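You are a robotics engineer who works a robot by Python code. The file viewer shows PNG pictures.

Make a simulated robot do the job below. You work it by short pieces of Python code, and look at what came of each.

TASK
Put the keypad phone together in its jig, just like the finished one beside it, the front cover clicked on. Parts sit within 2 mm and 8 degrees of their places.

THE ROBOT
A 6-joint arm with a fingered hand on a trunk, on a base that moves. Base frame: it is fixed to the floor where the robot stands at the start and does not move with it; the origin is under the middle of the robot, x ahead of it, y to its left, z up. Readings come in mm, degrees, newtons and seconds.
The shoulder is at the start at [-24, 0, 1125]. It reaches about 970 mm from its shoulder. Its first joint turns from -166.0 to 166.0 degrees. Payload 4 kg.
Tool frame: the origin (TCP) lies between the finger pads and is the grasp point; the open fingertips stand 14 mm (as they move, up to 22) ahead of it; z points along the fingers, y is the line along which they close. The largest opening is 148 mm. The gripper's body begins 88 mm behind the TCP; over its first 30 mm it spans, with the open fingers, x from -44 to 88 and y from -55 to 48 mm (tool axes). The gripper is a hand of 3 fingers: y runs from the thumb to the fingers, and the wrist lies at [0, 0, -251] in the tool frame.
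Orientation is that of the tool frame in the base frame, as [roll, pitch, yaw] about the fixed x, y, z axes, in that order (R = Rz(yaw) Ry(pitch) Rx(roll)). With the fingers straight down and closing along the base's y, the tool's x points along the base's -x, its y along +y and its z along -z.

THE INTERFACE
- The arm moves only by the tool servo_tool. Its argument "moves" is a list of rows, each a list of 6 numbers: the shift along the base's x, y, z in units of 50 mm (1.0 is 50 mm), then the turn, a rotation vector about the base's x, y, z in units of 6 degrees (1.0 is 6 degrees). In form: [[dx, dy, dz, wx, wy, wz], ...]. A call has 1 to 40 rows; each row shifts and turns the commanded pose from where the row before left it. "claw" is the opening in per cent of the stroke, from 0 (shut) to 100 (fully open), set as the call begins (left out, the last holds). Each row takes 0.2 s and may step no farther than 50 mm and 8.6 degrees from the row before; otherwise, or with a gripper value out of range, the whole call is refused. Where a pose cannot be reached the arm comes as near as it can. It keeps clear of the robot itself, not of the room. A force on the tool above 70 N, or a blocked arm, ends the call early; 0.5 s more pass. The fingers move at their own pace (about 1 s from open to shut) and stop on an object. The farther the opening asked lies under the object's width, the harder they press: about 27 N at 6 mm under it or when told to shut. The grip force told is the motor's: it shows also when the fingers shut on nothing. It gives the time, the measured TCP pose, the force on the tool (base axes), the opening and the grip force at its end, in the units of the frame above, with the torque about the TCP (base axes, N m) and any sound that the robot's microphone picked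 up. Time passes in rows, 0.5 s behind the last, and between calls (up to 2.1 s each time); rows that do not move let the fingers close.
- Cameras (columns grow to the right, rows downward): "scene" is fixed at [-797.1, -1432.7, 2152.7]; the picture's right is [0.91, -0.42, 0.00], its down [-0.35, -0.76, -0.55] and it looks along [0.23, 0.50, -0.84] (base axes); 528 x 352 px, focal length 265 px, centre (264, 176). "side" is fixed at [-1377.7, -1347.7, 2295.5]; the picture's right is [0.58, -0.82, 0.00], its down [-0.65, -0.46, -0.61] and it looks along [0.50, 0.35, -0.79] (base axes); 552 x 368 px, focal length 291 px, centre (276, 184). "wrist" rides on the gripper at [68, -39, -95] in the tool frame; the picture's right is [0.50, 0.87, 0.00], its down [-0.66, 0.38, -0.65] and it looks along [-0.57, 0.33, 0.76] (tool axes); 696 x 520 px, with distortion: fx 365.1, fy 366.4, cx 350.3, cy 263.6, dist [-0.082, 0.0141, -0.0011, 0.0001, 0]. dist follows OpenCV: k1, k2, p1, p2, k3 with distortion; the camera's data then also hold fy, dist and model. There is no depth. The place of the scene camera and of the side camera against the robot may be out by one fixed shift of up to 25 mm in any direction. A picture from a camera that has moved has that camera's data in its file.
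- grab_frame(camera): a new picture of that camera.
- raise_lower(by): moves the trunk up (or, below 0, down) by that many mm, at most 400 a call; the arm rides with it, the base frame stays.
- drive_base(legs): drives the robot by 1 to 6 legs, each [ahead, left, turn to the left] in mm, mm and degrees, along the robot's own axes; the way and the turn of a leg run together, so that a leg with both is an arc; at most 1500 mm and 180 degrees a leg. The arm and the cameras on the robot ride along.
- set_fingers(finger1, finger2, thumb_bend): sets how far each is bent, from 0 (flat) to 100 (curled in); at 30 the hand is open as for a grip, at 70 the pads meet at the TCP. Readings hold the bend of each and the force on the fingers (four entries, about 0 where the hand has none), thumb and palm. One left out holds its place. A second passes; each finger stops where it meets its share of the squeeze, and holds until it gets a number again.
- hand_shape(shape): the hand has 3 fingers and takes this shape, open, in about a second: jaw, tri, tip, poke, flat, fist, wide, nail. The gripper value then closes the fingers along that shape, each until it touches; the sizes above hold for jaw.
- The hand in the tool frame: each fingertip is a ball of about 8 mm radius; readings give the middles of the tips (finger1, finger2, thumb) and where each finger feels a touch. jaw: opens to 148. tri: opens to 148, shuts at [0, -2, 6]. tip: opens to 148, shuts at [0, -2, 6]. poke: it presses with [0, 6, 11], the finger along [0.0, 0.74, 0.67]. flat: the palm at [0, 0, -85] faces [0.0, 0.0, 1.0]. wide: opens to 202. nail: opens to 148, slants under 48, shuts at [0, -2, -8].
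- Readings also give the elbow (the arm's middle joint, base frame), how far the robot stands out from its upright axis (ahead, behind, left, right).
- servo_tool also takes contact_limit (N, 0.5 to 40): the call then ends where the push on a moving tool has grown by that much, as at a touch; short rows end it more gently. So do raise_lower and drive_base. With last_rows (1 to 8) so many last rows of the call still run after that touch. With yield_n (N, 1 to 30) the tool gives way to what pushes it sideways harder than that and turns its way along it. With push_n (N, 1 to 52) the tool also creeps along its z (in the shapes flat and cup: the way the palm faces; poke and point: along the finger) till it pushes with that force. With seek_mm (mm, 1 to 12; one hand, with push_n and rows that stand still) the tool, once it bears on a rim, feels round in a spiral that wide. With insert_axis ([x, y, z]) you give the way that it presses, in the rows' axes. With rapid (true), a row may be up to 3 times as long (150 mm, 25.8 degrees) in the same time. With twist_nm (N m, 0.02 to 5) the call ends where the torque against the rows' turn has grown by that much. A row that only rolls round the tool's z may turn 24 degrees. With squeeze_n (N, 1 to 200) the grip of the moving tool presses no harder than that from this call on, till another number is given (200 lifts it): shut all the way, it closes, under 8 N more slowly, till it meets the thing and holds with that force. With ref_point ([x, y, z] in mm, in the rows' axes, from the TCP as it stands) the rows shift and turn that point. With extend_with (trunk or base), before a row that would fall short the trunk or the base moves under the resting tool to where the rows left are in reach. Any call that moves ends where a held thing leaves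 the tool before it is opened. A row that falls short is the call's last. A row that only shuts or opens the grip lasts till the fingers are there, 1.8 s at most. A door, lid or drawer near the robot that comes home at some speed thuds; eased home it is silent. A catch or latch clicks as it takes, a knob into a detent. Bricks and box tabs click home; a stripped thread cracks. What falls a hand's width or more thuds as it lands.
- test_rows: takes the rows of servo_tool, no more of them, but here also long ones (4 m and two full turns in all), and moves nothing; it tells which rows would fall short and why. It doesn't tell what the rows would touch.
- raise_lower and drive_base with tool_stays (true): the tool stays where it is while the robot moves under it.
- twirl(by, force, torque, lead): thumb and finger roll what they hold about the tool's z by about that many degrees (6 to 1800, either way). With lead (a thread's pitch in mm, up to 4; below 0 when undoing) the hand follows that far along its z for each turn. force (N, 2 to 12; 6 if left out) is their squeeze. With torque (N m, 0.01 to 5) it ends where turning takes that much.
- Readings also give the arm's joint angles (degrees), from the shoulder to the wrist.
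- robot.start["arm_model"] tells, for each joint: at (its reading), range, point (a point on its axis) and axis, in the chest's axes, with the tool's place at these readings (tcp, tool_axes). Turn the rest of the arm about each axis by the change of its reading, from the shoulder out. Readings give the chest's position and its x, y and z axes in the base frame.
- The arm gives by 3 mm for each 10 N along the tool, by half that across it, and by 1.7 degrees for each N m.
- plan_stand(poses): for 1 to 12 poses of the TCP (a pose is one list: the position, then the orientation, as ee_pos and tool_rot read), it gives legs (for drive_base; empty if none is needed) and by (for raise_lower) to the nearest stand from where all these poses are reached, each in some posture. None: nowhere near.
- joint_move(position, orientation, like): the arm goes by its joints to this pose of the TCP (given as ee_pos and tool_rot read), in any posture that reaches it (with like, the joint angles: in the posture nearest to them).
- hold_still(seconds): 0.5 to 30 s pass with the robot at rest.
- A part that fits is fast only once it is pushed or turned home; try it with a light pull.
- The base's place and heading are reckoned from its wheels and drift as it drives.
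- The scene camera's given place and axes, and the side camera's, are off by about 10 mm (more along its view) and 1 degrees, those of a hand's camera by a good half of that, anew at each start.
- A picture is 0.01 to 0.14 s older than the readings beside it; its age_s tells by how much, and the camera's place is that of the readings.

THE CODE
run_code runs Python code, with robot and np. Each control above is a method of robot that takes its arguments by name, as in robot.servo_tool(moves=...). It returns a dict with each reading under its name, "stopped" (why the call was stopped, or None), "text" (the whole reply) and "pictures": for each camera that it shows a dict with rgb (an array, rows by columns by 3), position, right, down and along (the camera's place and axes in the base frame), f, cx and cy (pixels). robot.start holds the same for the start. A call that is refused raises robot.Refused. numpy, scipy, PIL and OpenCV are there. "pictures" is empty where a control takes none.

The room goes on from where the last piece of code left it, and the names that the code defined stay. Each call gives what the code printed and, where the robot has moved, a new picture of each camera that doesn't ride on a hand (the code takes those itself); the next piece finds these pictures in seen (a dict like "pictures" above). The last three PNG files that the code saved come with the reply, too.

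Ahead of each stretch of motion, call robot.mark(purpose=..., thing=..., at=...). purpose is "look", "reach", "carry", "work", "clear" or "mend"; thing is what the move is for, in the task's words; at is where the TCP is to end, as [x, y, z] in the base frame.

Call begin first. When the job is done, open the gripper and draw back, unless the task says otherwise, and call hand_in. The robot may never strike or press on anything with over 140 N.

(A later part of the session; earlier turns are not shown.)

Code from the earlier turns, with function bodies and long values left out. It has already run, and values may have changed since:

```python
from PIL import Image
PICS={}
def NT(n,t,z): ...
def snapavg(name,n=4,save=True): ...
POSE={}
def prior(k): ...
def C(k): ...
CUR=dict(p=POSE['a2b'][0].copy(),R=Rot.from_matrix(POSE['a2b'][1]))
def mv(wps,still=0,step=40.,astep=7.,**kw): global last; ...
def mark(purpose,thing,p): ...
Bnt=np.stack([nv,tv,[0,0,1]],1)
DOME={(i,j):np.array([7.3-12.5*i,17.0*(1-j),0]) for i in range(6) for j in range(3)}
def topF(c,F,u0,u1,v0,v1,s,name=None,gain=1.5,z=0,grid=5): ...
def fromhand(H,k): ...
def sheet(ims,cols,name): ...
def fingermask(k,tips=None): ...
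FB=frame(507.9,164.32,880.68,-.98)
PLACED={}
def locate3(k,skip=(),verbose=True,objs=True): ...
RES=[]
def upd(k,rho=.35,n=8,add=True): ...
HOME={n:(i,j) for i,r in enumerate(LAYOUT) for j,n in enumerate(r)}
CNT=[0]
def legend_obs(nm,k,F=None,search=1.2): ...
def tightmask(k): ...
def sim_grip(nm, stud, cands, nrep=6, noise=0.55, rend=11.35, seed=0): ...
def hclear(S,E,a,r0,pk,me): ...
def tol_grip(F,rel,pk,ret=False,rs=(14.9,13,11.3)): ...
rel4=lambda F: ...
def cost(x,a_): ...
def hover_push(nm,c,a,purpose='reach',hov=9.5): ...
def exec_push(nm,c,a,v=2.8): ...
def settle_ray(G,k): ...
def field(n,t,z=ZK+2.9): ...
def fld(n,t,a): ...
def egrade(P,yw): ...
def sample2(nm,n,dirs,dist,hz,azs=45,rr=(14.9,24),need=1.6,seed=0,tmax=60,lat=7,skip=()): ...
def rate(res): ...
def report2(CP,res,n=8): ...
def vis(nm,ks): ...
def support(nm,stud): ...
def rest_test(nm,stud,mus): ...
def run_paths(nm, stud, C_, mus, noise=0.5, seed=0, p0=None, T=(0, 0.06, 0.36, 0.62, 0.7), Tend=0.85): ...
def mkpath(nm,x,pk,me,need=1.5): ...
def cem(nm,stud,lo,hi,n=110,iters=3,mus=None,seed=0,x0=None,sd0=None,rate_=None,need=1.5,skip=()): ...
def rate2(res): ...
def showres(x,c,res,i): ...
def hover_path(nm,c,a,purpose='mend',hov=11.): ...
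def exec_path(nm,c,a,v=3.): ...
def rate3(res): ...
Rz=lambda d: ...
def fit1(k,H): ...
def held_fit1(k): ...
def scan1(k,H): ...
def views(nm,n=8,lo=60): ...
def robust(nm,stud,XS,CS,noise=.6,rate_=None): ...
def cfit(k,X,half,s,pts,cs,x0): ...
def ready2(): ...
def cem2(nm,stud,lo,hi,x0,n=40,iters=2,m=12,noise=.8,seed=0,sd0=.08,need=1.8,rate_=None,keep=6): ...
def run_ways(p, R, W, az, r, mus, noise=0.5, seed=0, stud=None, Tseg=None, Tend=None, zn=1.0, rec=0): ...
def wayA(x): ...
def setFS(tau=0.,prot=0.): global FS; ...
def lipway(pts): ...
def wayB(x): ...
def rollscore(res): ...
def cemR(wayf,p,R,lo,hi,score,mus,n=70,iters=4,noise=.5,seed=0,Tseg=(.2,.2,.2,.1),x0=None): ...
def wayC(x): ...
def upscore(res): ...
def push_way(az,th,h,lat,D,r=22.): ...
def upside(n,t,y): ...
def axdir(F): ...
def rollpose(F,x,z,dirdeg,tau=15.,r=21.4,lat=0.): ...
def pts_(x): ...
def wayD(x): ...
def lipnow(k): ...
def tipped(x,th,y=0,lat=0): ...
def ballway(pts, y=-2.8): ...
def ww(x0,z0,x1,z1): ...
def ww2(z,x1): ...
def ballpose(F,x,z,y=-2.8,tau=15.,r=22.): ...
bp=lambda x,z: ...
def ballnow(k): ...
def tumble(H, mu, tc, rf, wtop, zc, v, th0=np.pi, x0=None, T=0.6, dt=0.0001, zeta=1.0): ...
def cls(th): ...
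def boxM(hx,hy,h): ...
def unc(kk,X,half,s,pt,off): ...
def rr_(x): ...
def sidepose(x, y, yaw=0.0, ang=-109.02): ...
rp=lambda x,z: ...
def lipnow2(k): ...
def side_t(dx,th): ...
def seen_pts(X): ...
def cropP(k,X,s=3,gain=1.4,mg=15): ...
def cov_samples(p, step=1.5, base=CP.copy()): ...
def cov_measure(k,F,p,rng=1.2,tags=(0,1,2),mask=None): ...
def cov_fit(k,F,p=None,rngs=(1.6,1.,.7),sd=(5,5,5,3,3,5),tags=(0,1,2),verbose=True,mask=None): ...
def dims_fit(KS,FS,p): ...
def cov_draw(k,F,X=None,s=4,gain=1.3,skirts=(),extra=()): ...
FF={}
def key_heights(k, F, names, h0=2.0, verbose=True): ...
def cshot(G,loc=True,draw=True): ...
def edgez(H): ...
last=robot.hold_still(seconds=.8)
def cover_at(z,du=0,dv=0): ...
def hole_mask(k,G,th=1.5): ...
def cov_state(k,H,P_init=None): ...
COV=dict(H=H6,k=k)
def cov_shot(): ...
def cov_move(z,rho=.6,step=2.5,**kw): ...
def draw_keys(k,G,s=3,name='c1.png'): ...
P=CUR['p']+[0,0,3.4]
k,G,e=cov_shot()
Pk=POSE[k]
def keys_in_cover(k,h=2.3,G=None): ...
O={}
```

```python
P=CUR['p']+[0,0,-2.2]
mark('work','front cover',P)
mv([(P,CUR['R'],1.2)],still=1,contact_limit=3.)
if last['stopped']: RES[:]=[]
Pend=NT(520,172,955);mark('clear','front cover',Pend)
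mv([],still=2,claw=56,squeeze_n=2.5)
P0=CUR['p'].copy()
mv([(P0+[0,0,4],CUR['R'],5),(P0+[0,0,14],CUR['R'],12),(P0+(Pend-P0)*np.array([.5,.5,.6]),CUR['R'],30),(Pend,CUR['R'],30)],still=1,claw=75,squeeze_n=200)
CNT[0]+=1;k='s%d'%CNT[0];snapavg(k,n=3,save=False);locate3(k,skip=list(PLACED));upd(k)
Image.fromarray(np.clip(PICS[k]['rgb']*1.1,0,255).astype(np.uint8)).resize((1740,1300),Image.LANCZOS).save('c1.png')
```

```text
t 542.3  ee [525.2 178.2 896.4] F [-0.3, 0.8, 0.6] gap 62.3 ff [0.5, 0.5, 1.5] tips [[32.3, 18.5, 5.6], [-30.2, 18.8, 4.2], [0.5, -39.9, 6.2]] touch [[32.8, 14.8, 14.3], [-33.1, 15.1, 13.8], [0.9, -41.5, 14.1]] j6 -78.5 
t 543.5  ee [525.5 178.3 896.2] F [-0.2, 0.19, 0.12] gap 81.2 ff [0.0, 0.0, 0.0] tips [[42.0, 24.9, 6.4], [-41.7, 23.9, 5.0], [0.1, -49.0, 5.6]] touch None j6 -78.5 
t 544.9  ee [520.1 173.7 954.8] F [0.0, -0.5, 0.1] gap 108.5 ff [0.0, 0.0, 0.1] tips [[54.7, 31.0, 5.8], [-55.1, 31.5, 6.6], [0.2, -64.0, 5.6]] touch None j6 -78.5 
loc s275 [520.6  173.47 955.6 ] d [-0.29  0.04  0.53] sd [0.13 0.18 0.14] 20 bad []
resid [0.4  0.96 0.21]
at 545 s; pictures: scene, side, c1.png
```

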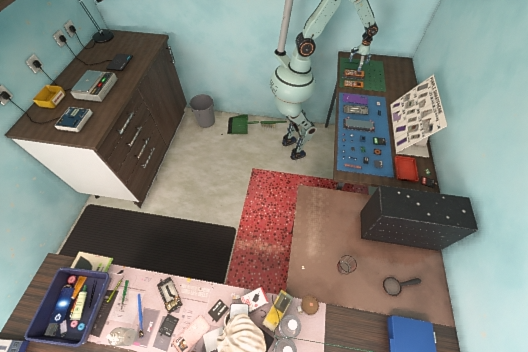

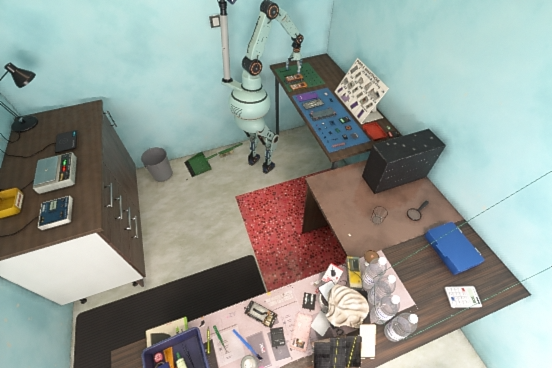

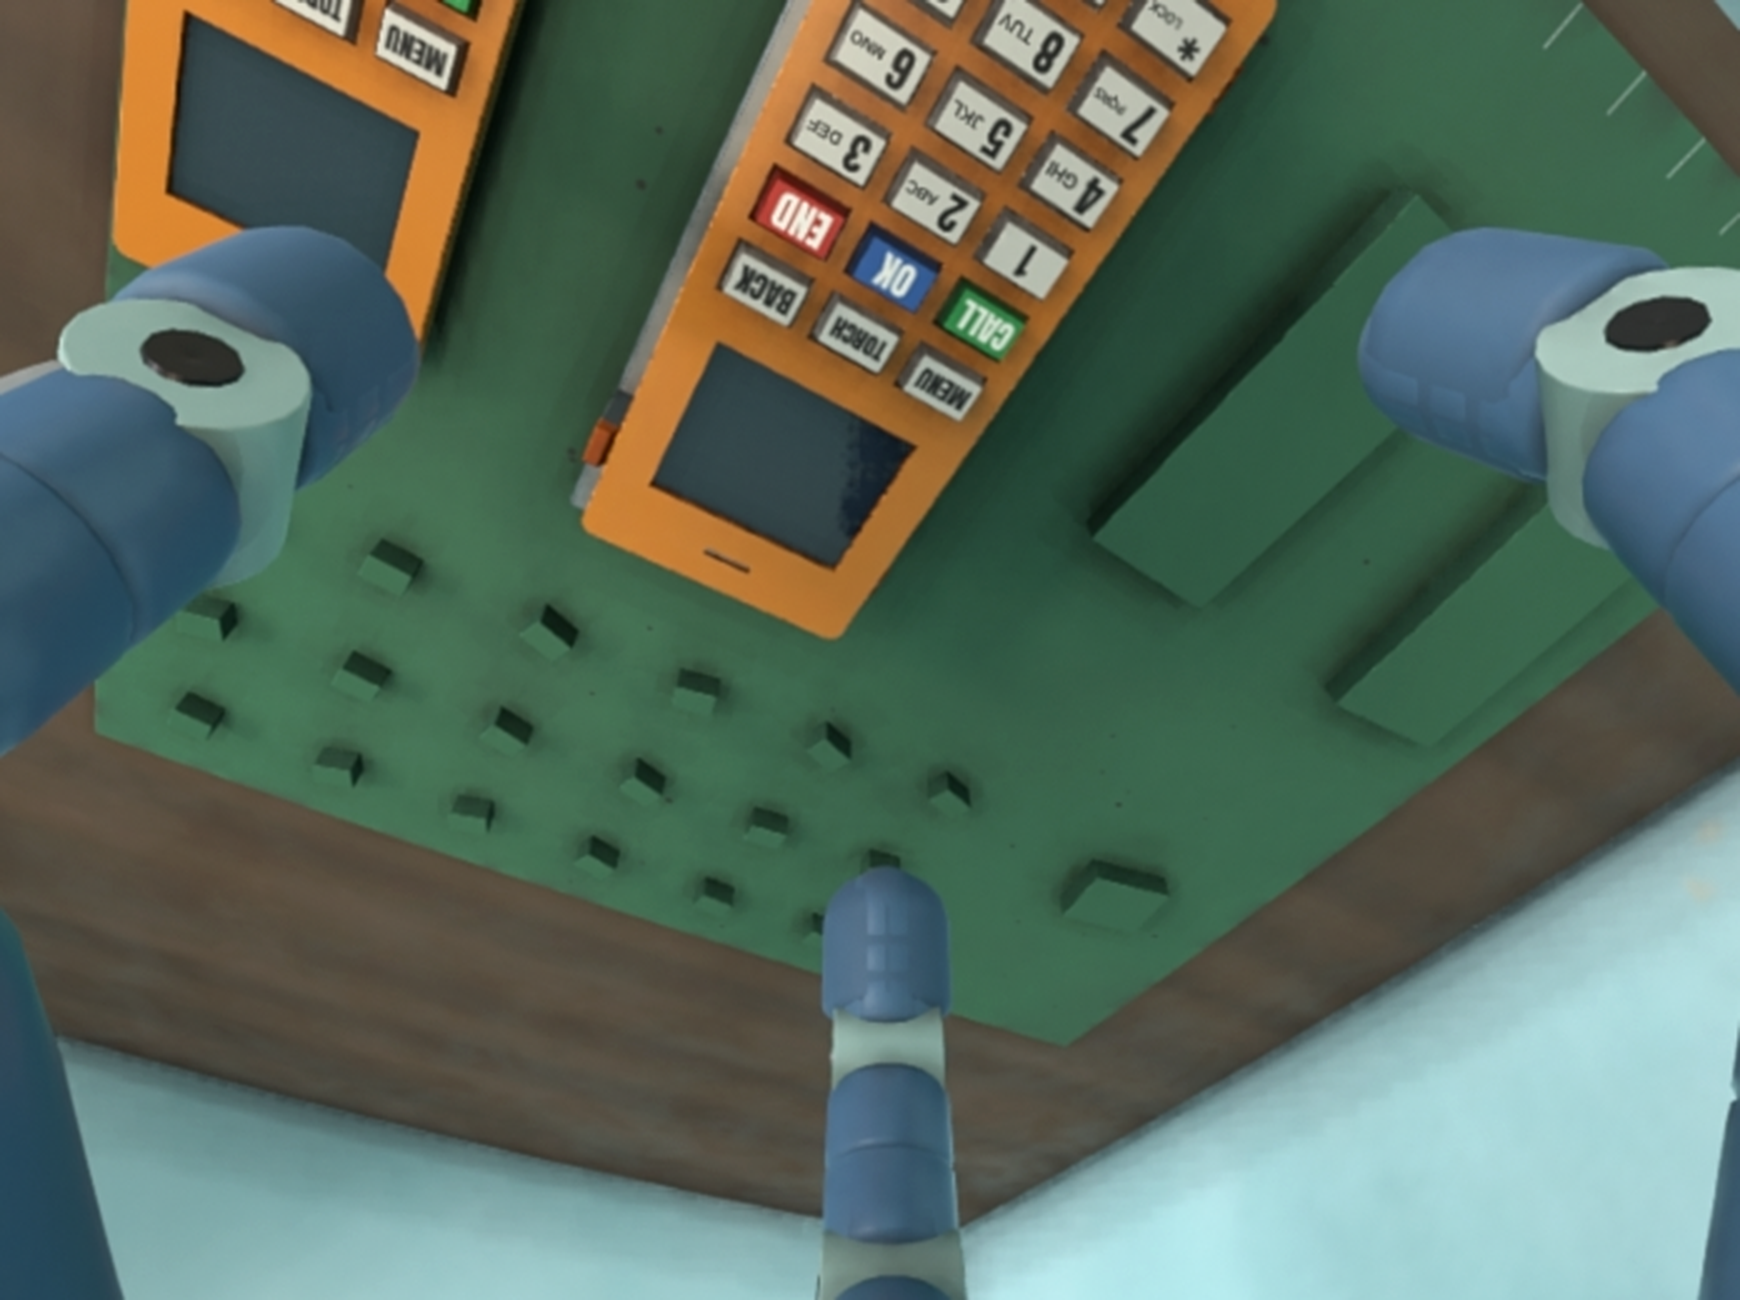

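```python
G1=cov_fit(k,cover_at(4.,0,.4),sd=(5,5,3,2,2,3));print('vs body',((G1[0]+Bnt@[-.15,-.7,.5]-FB[0])@FB[1]).round(2))
Pend=NT(455,140,985);mark('clear','front cover',Pend)
P0=CUR['p'].copy()
mv([(P0+(Pend-P0)*s,CUR['R'],50) for s in (.15,.5,.85,1.)],still=1)
CNT[0]+=1;k='s%d'%CNT[0];snapavg(k,n=4,save=False);locate3(k,skip=list(PLACED));upd(k)
G2=cov_fit(k,G1,sd=(5,5,3,2,2,3));Gf=cov_fit(k,FF['s203'],sd=(5,5,3,2,2,3))
Image.fromarray(np.clip(PICS[k]['rgb']*1.1,0,255).astype(np.uint8)).resize((1740,1300),Image.LANCZOS).save('c1.png')
sheet([topF(C(k),F_,-72,72,-36,36,8,gain=1.15,z=2.3) for F_ in (G2,Gf)],2,'c2.png')
```

```text
s275 [507.99, 165.15, 884.52, -1.0, -0.29, 0.09] n 555 mad 0.12 bias -0.07 sd [0.05, 0.05, 0.21, 0.41, 0.2, 0.07]
vs body [-0.1  0.1  4.3]
t 546.1  ee [452.8 143.  985.1] F [0.4, 0.0, 0.0] gap 108.5 ff [0.0, 0.0, 0.0] tips [[54.7, 31.0, 5.8], [-55.1, 31.5, 6.6], [0.2, -64.0, 5.6]] touch None j6 -81.8 
loc s276 [454.2  142.69 984.12] d [ 0.3  -0.1  -0.56] sd [0.13 0.19 0.17] 28 bad []
resid [-0.49  2.27 -0.6 ]
s276 [507.27, 164.53, 885.38, -0.87, -0.18, 0.42] n 686 mad 0.22 bias 0.29 sd [0.25, 0.15, 0.49, 0.42, 0.25, 0.12]
s276 [505.54, 66.02, 864.58, -0.9, -0.11, 0.07] n 576 mad 0.12 bias -0.19 sd [0.18, 0.08, 0.38, 0.45, 0.21, 0.09]
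at 546 s; pictures: scene, side, c1.png, c2.png
```

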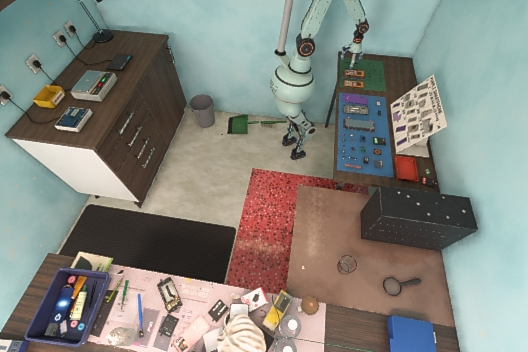

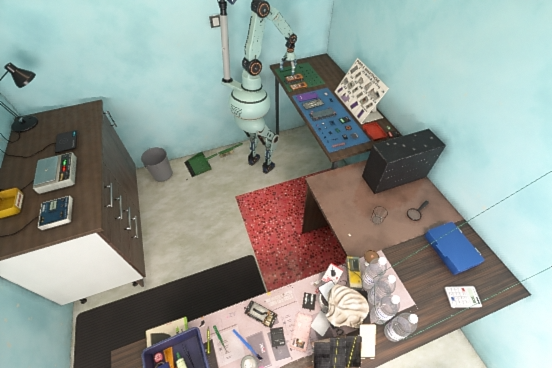

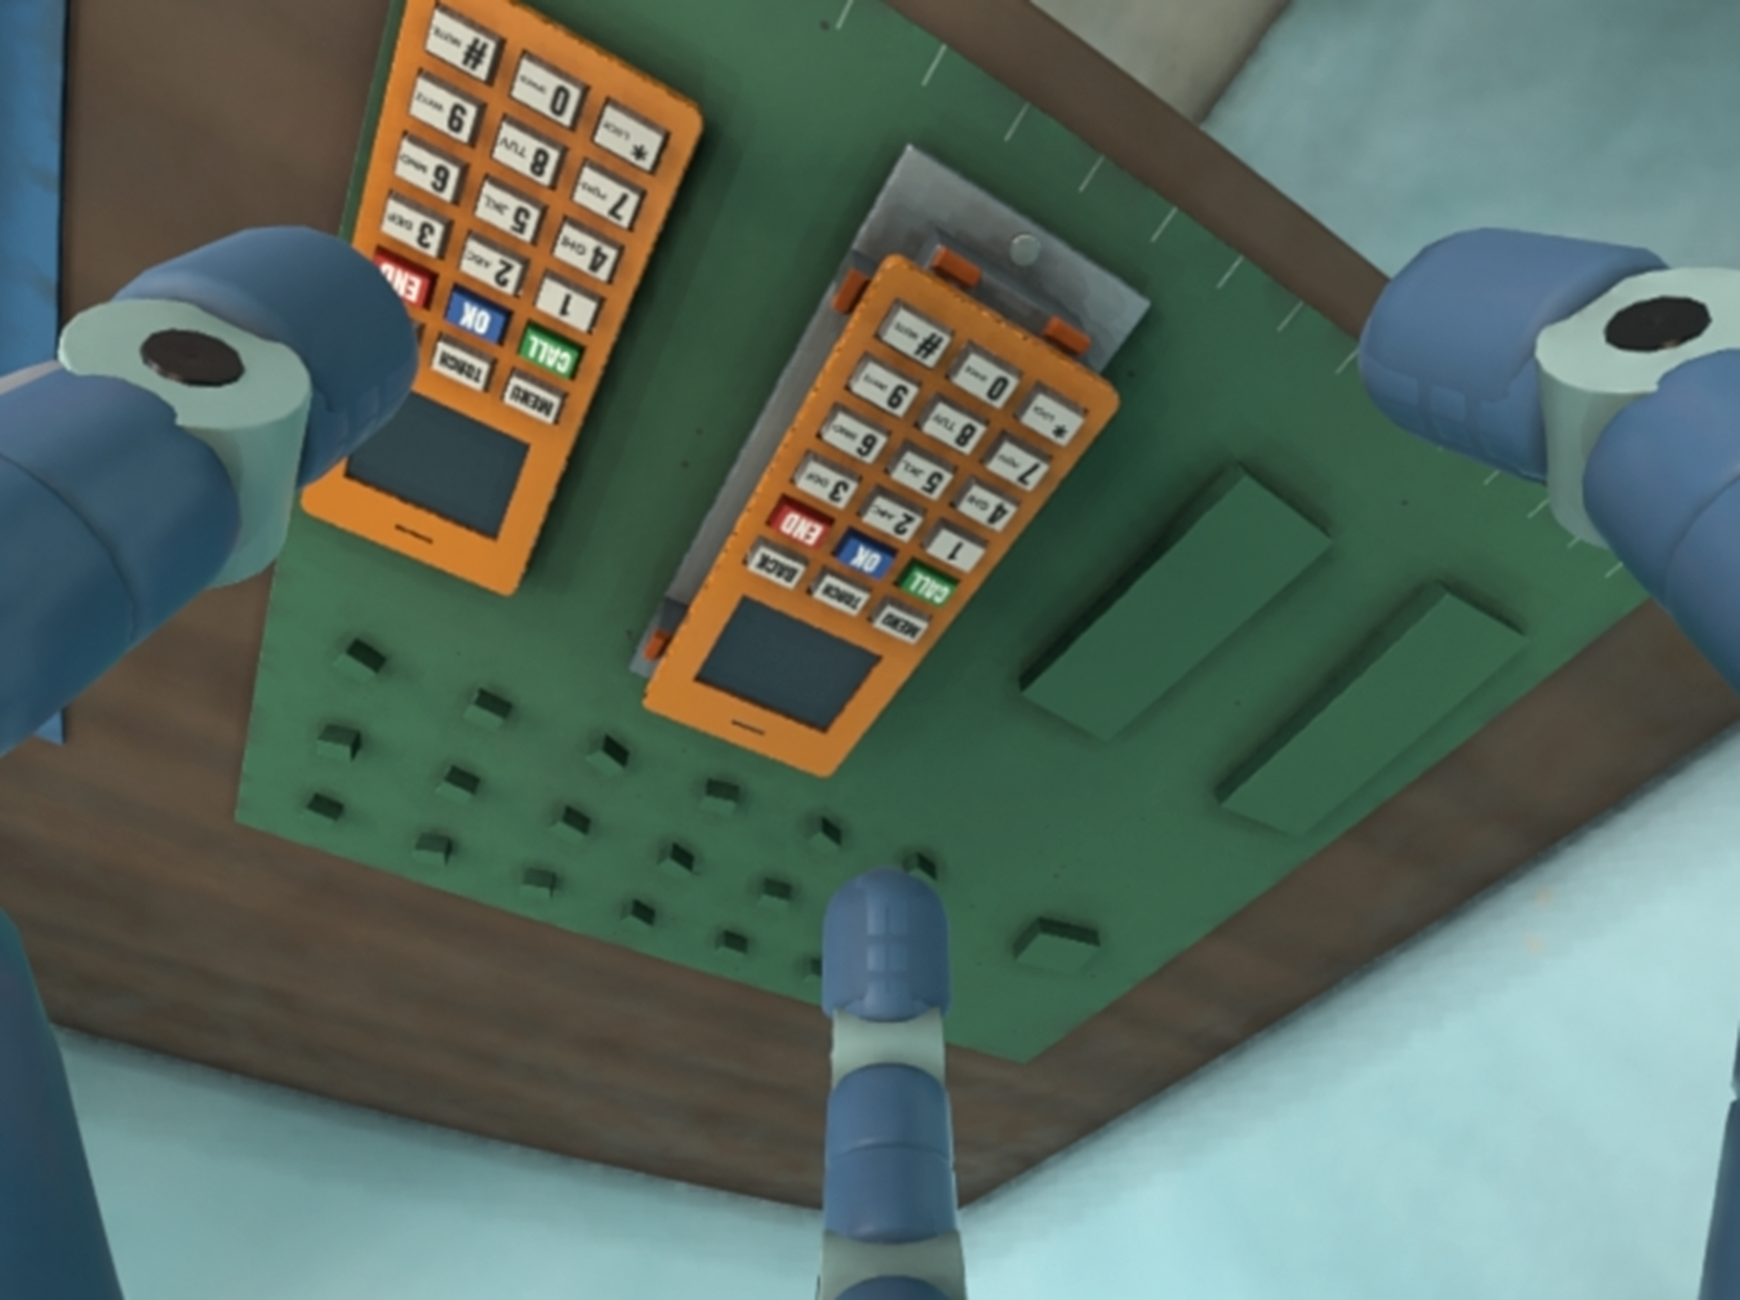

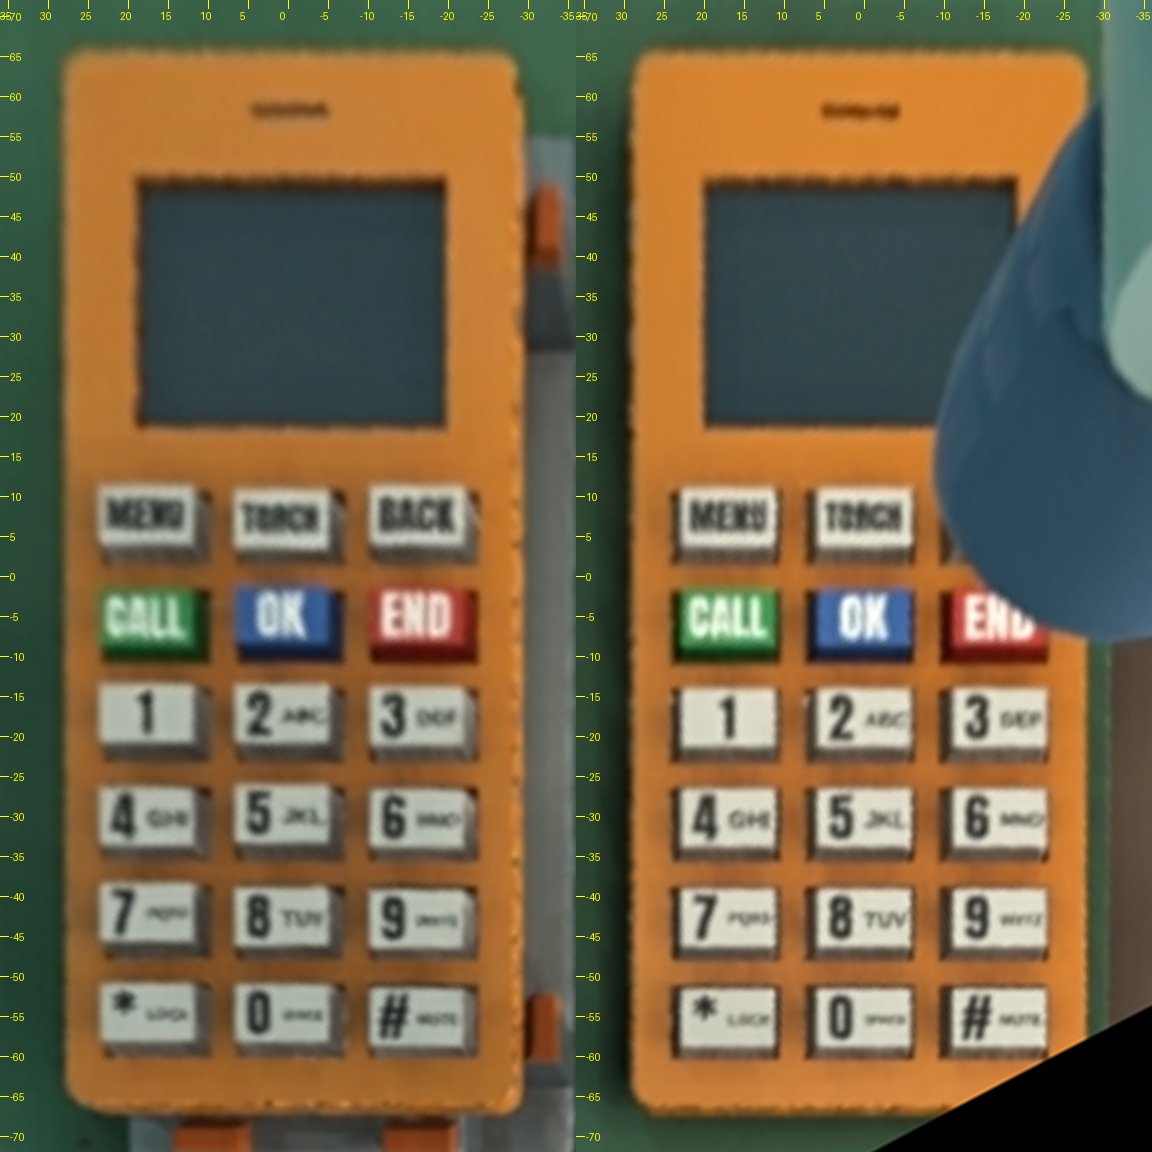

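Request:
hand_in()

```text
Handed in.
```

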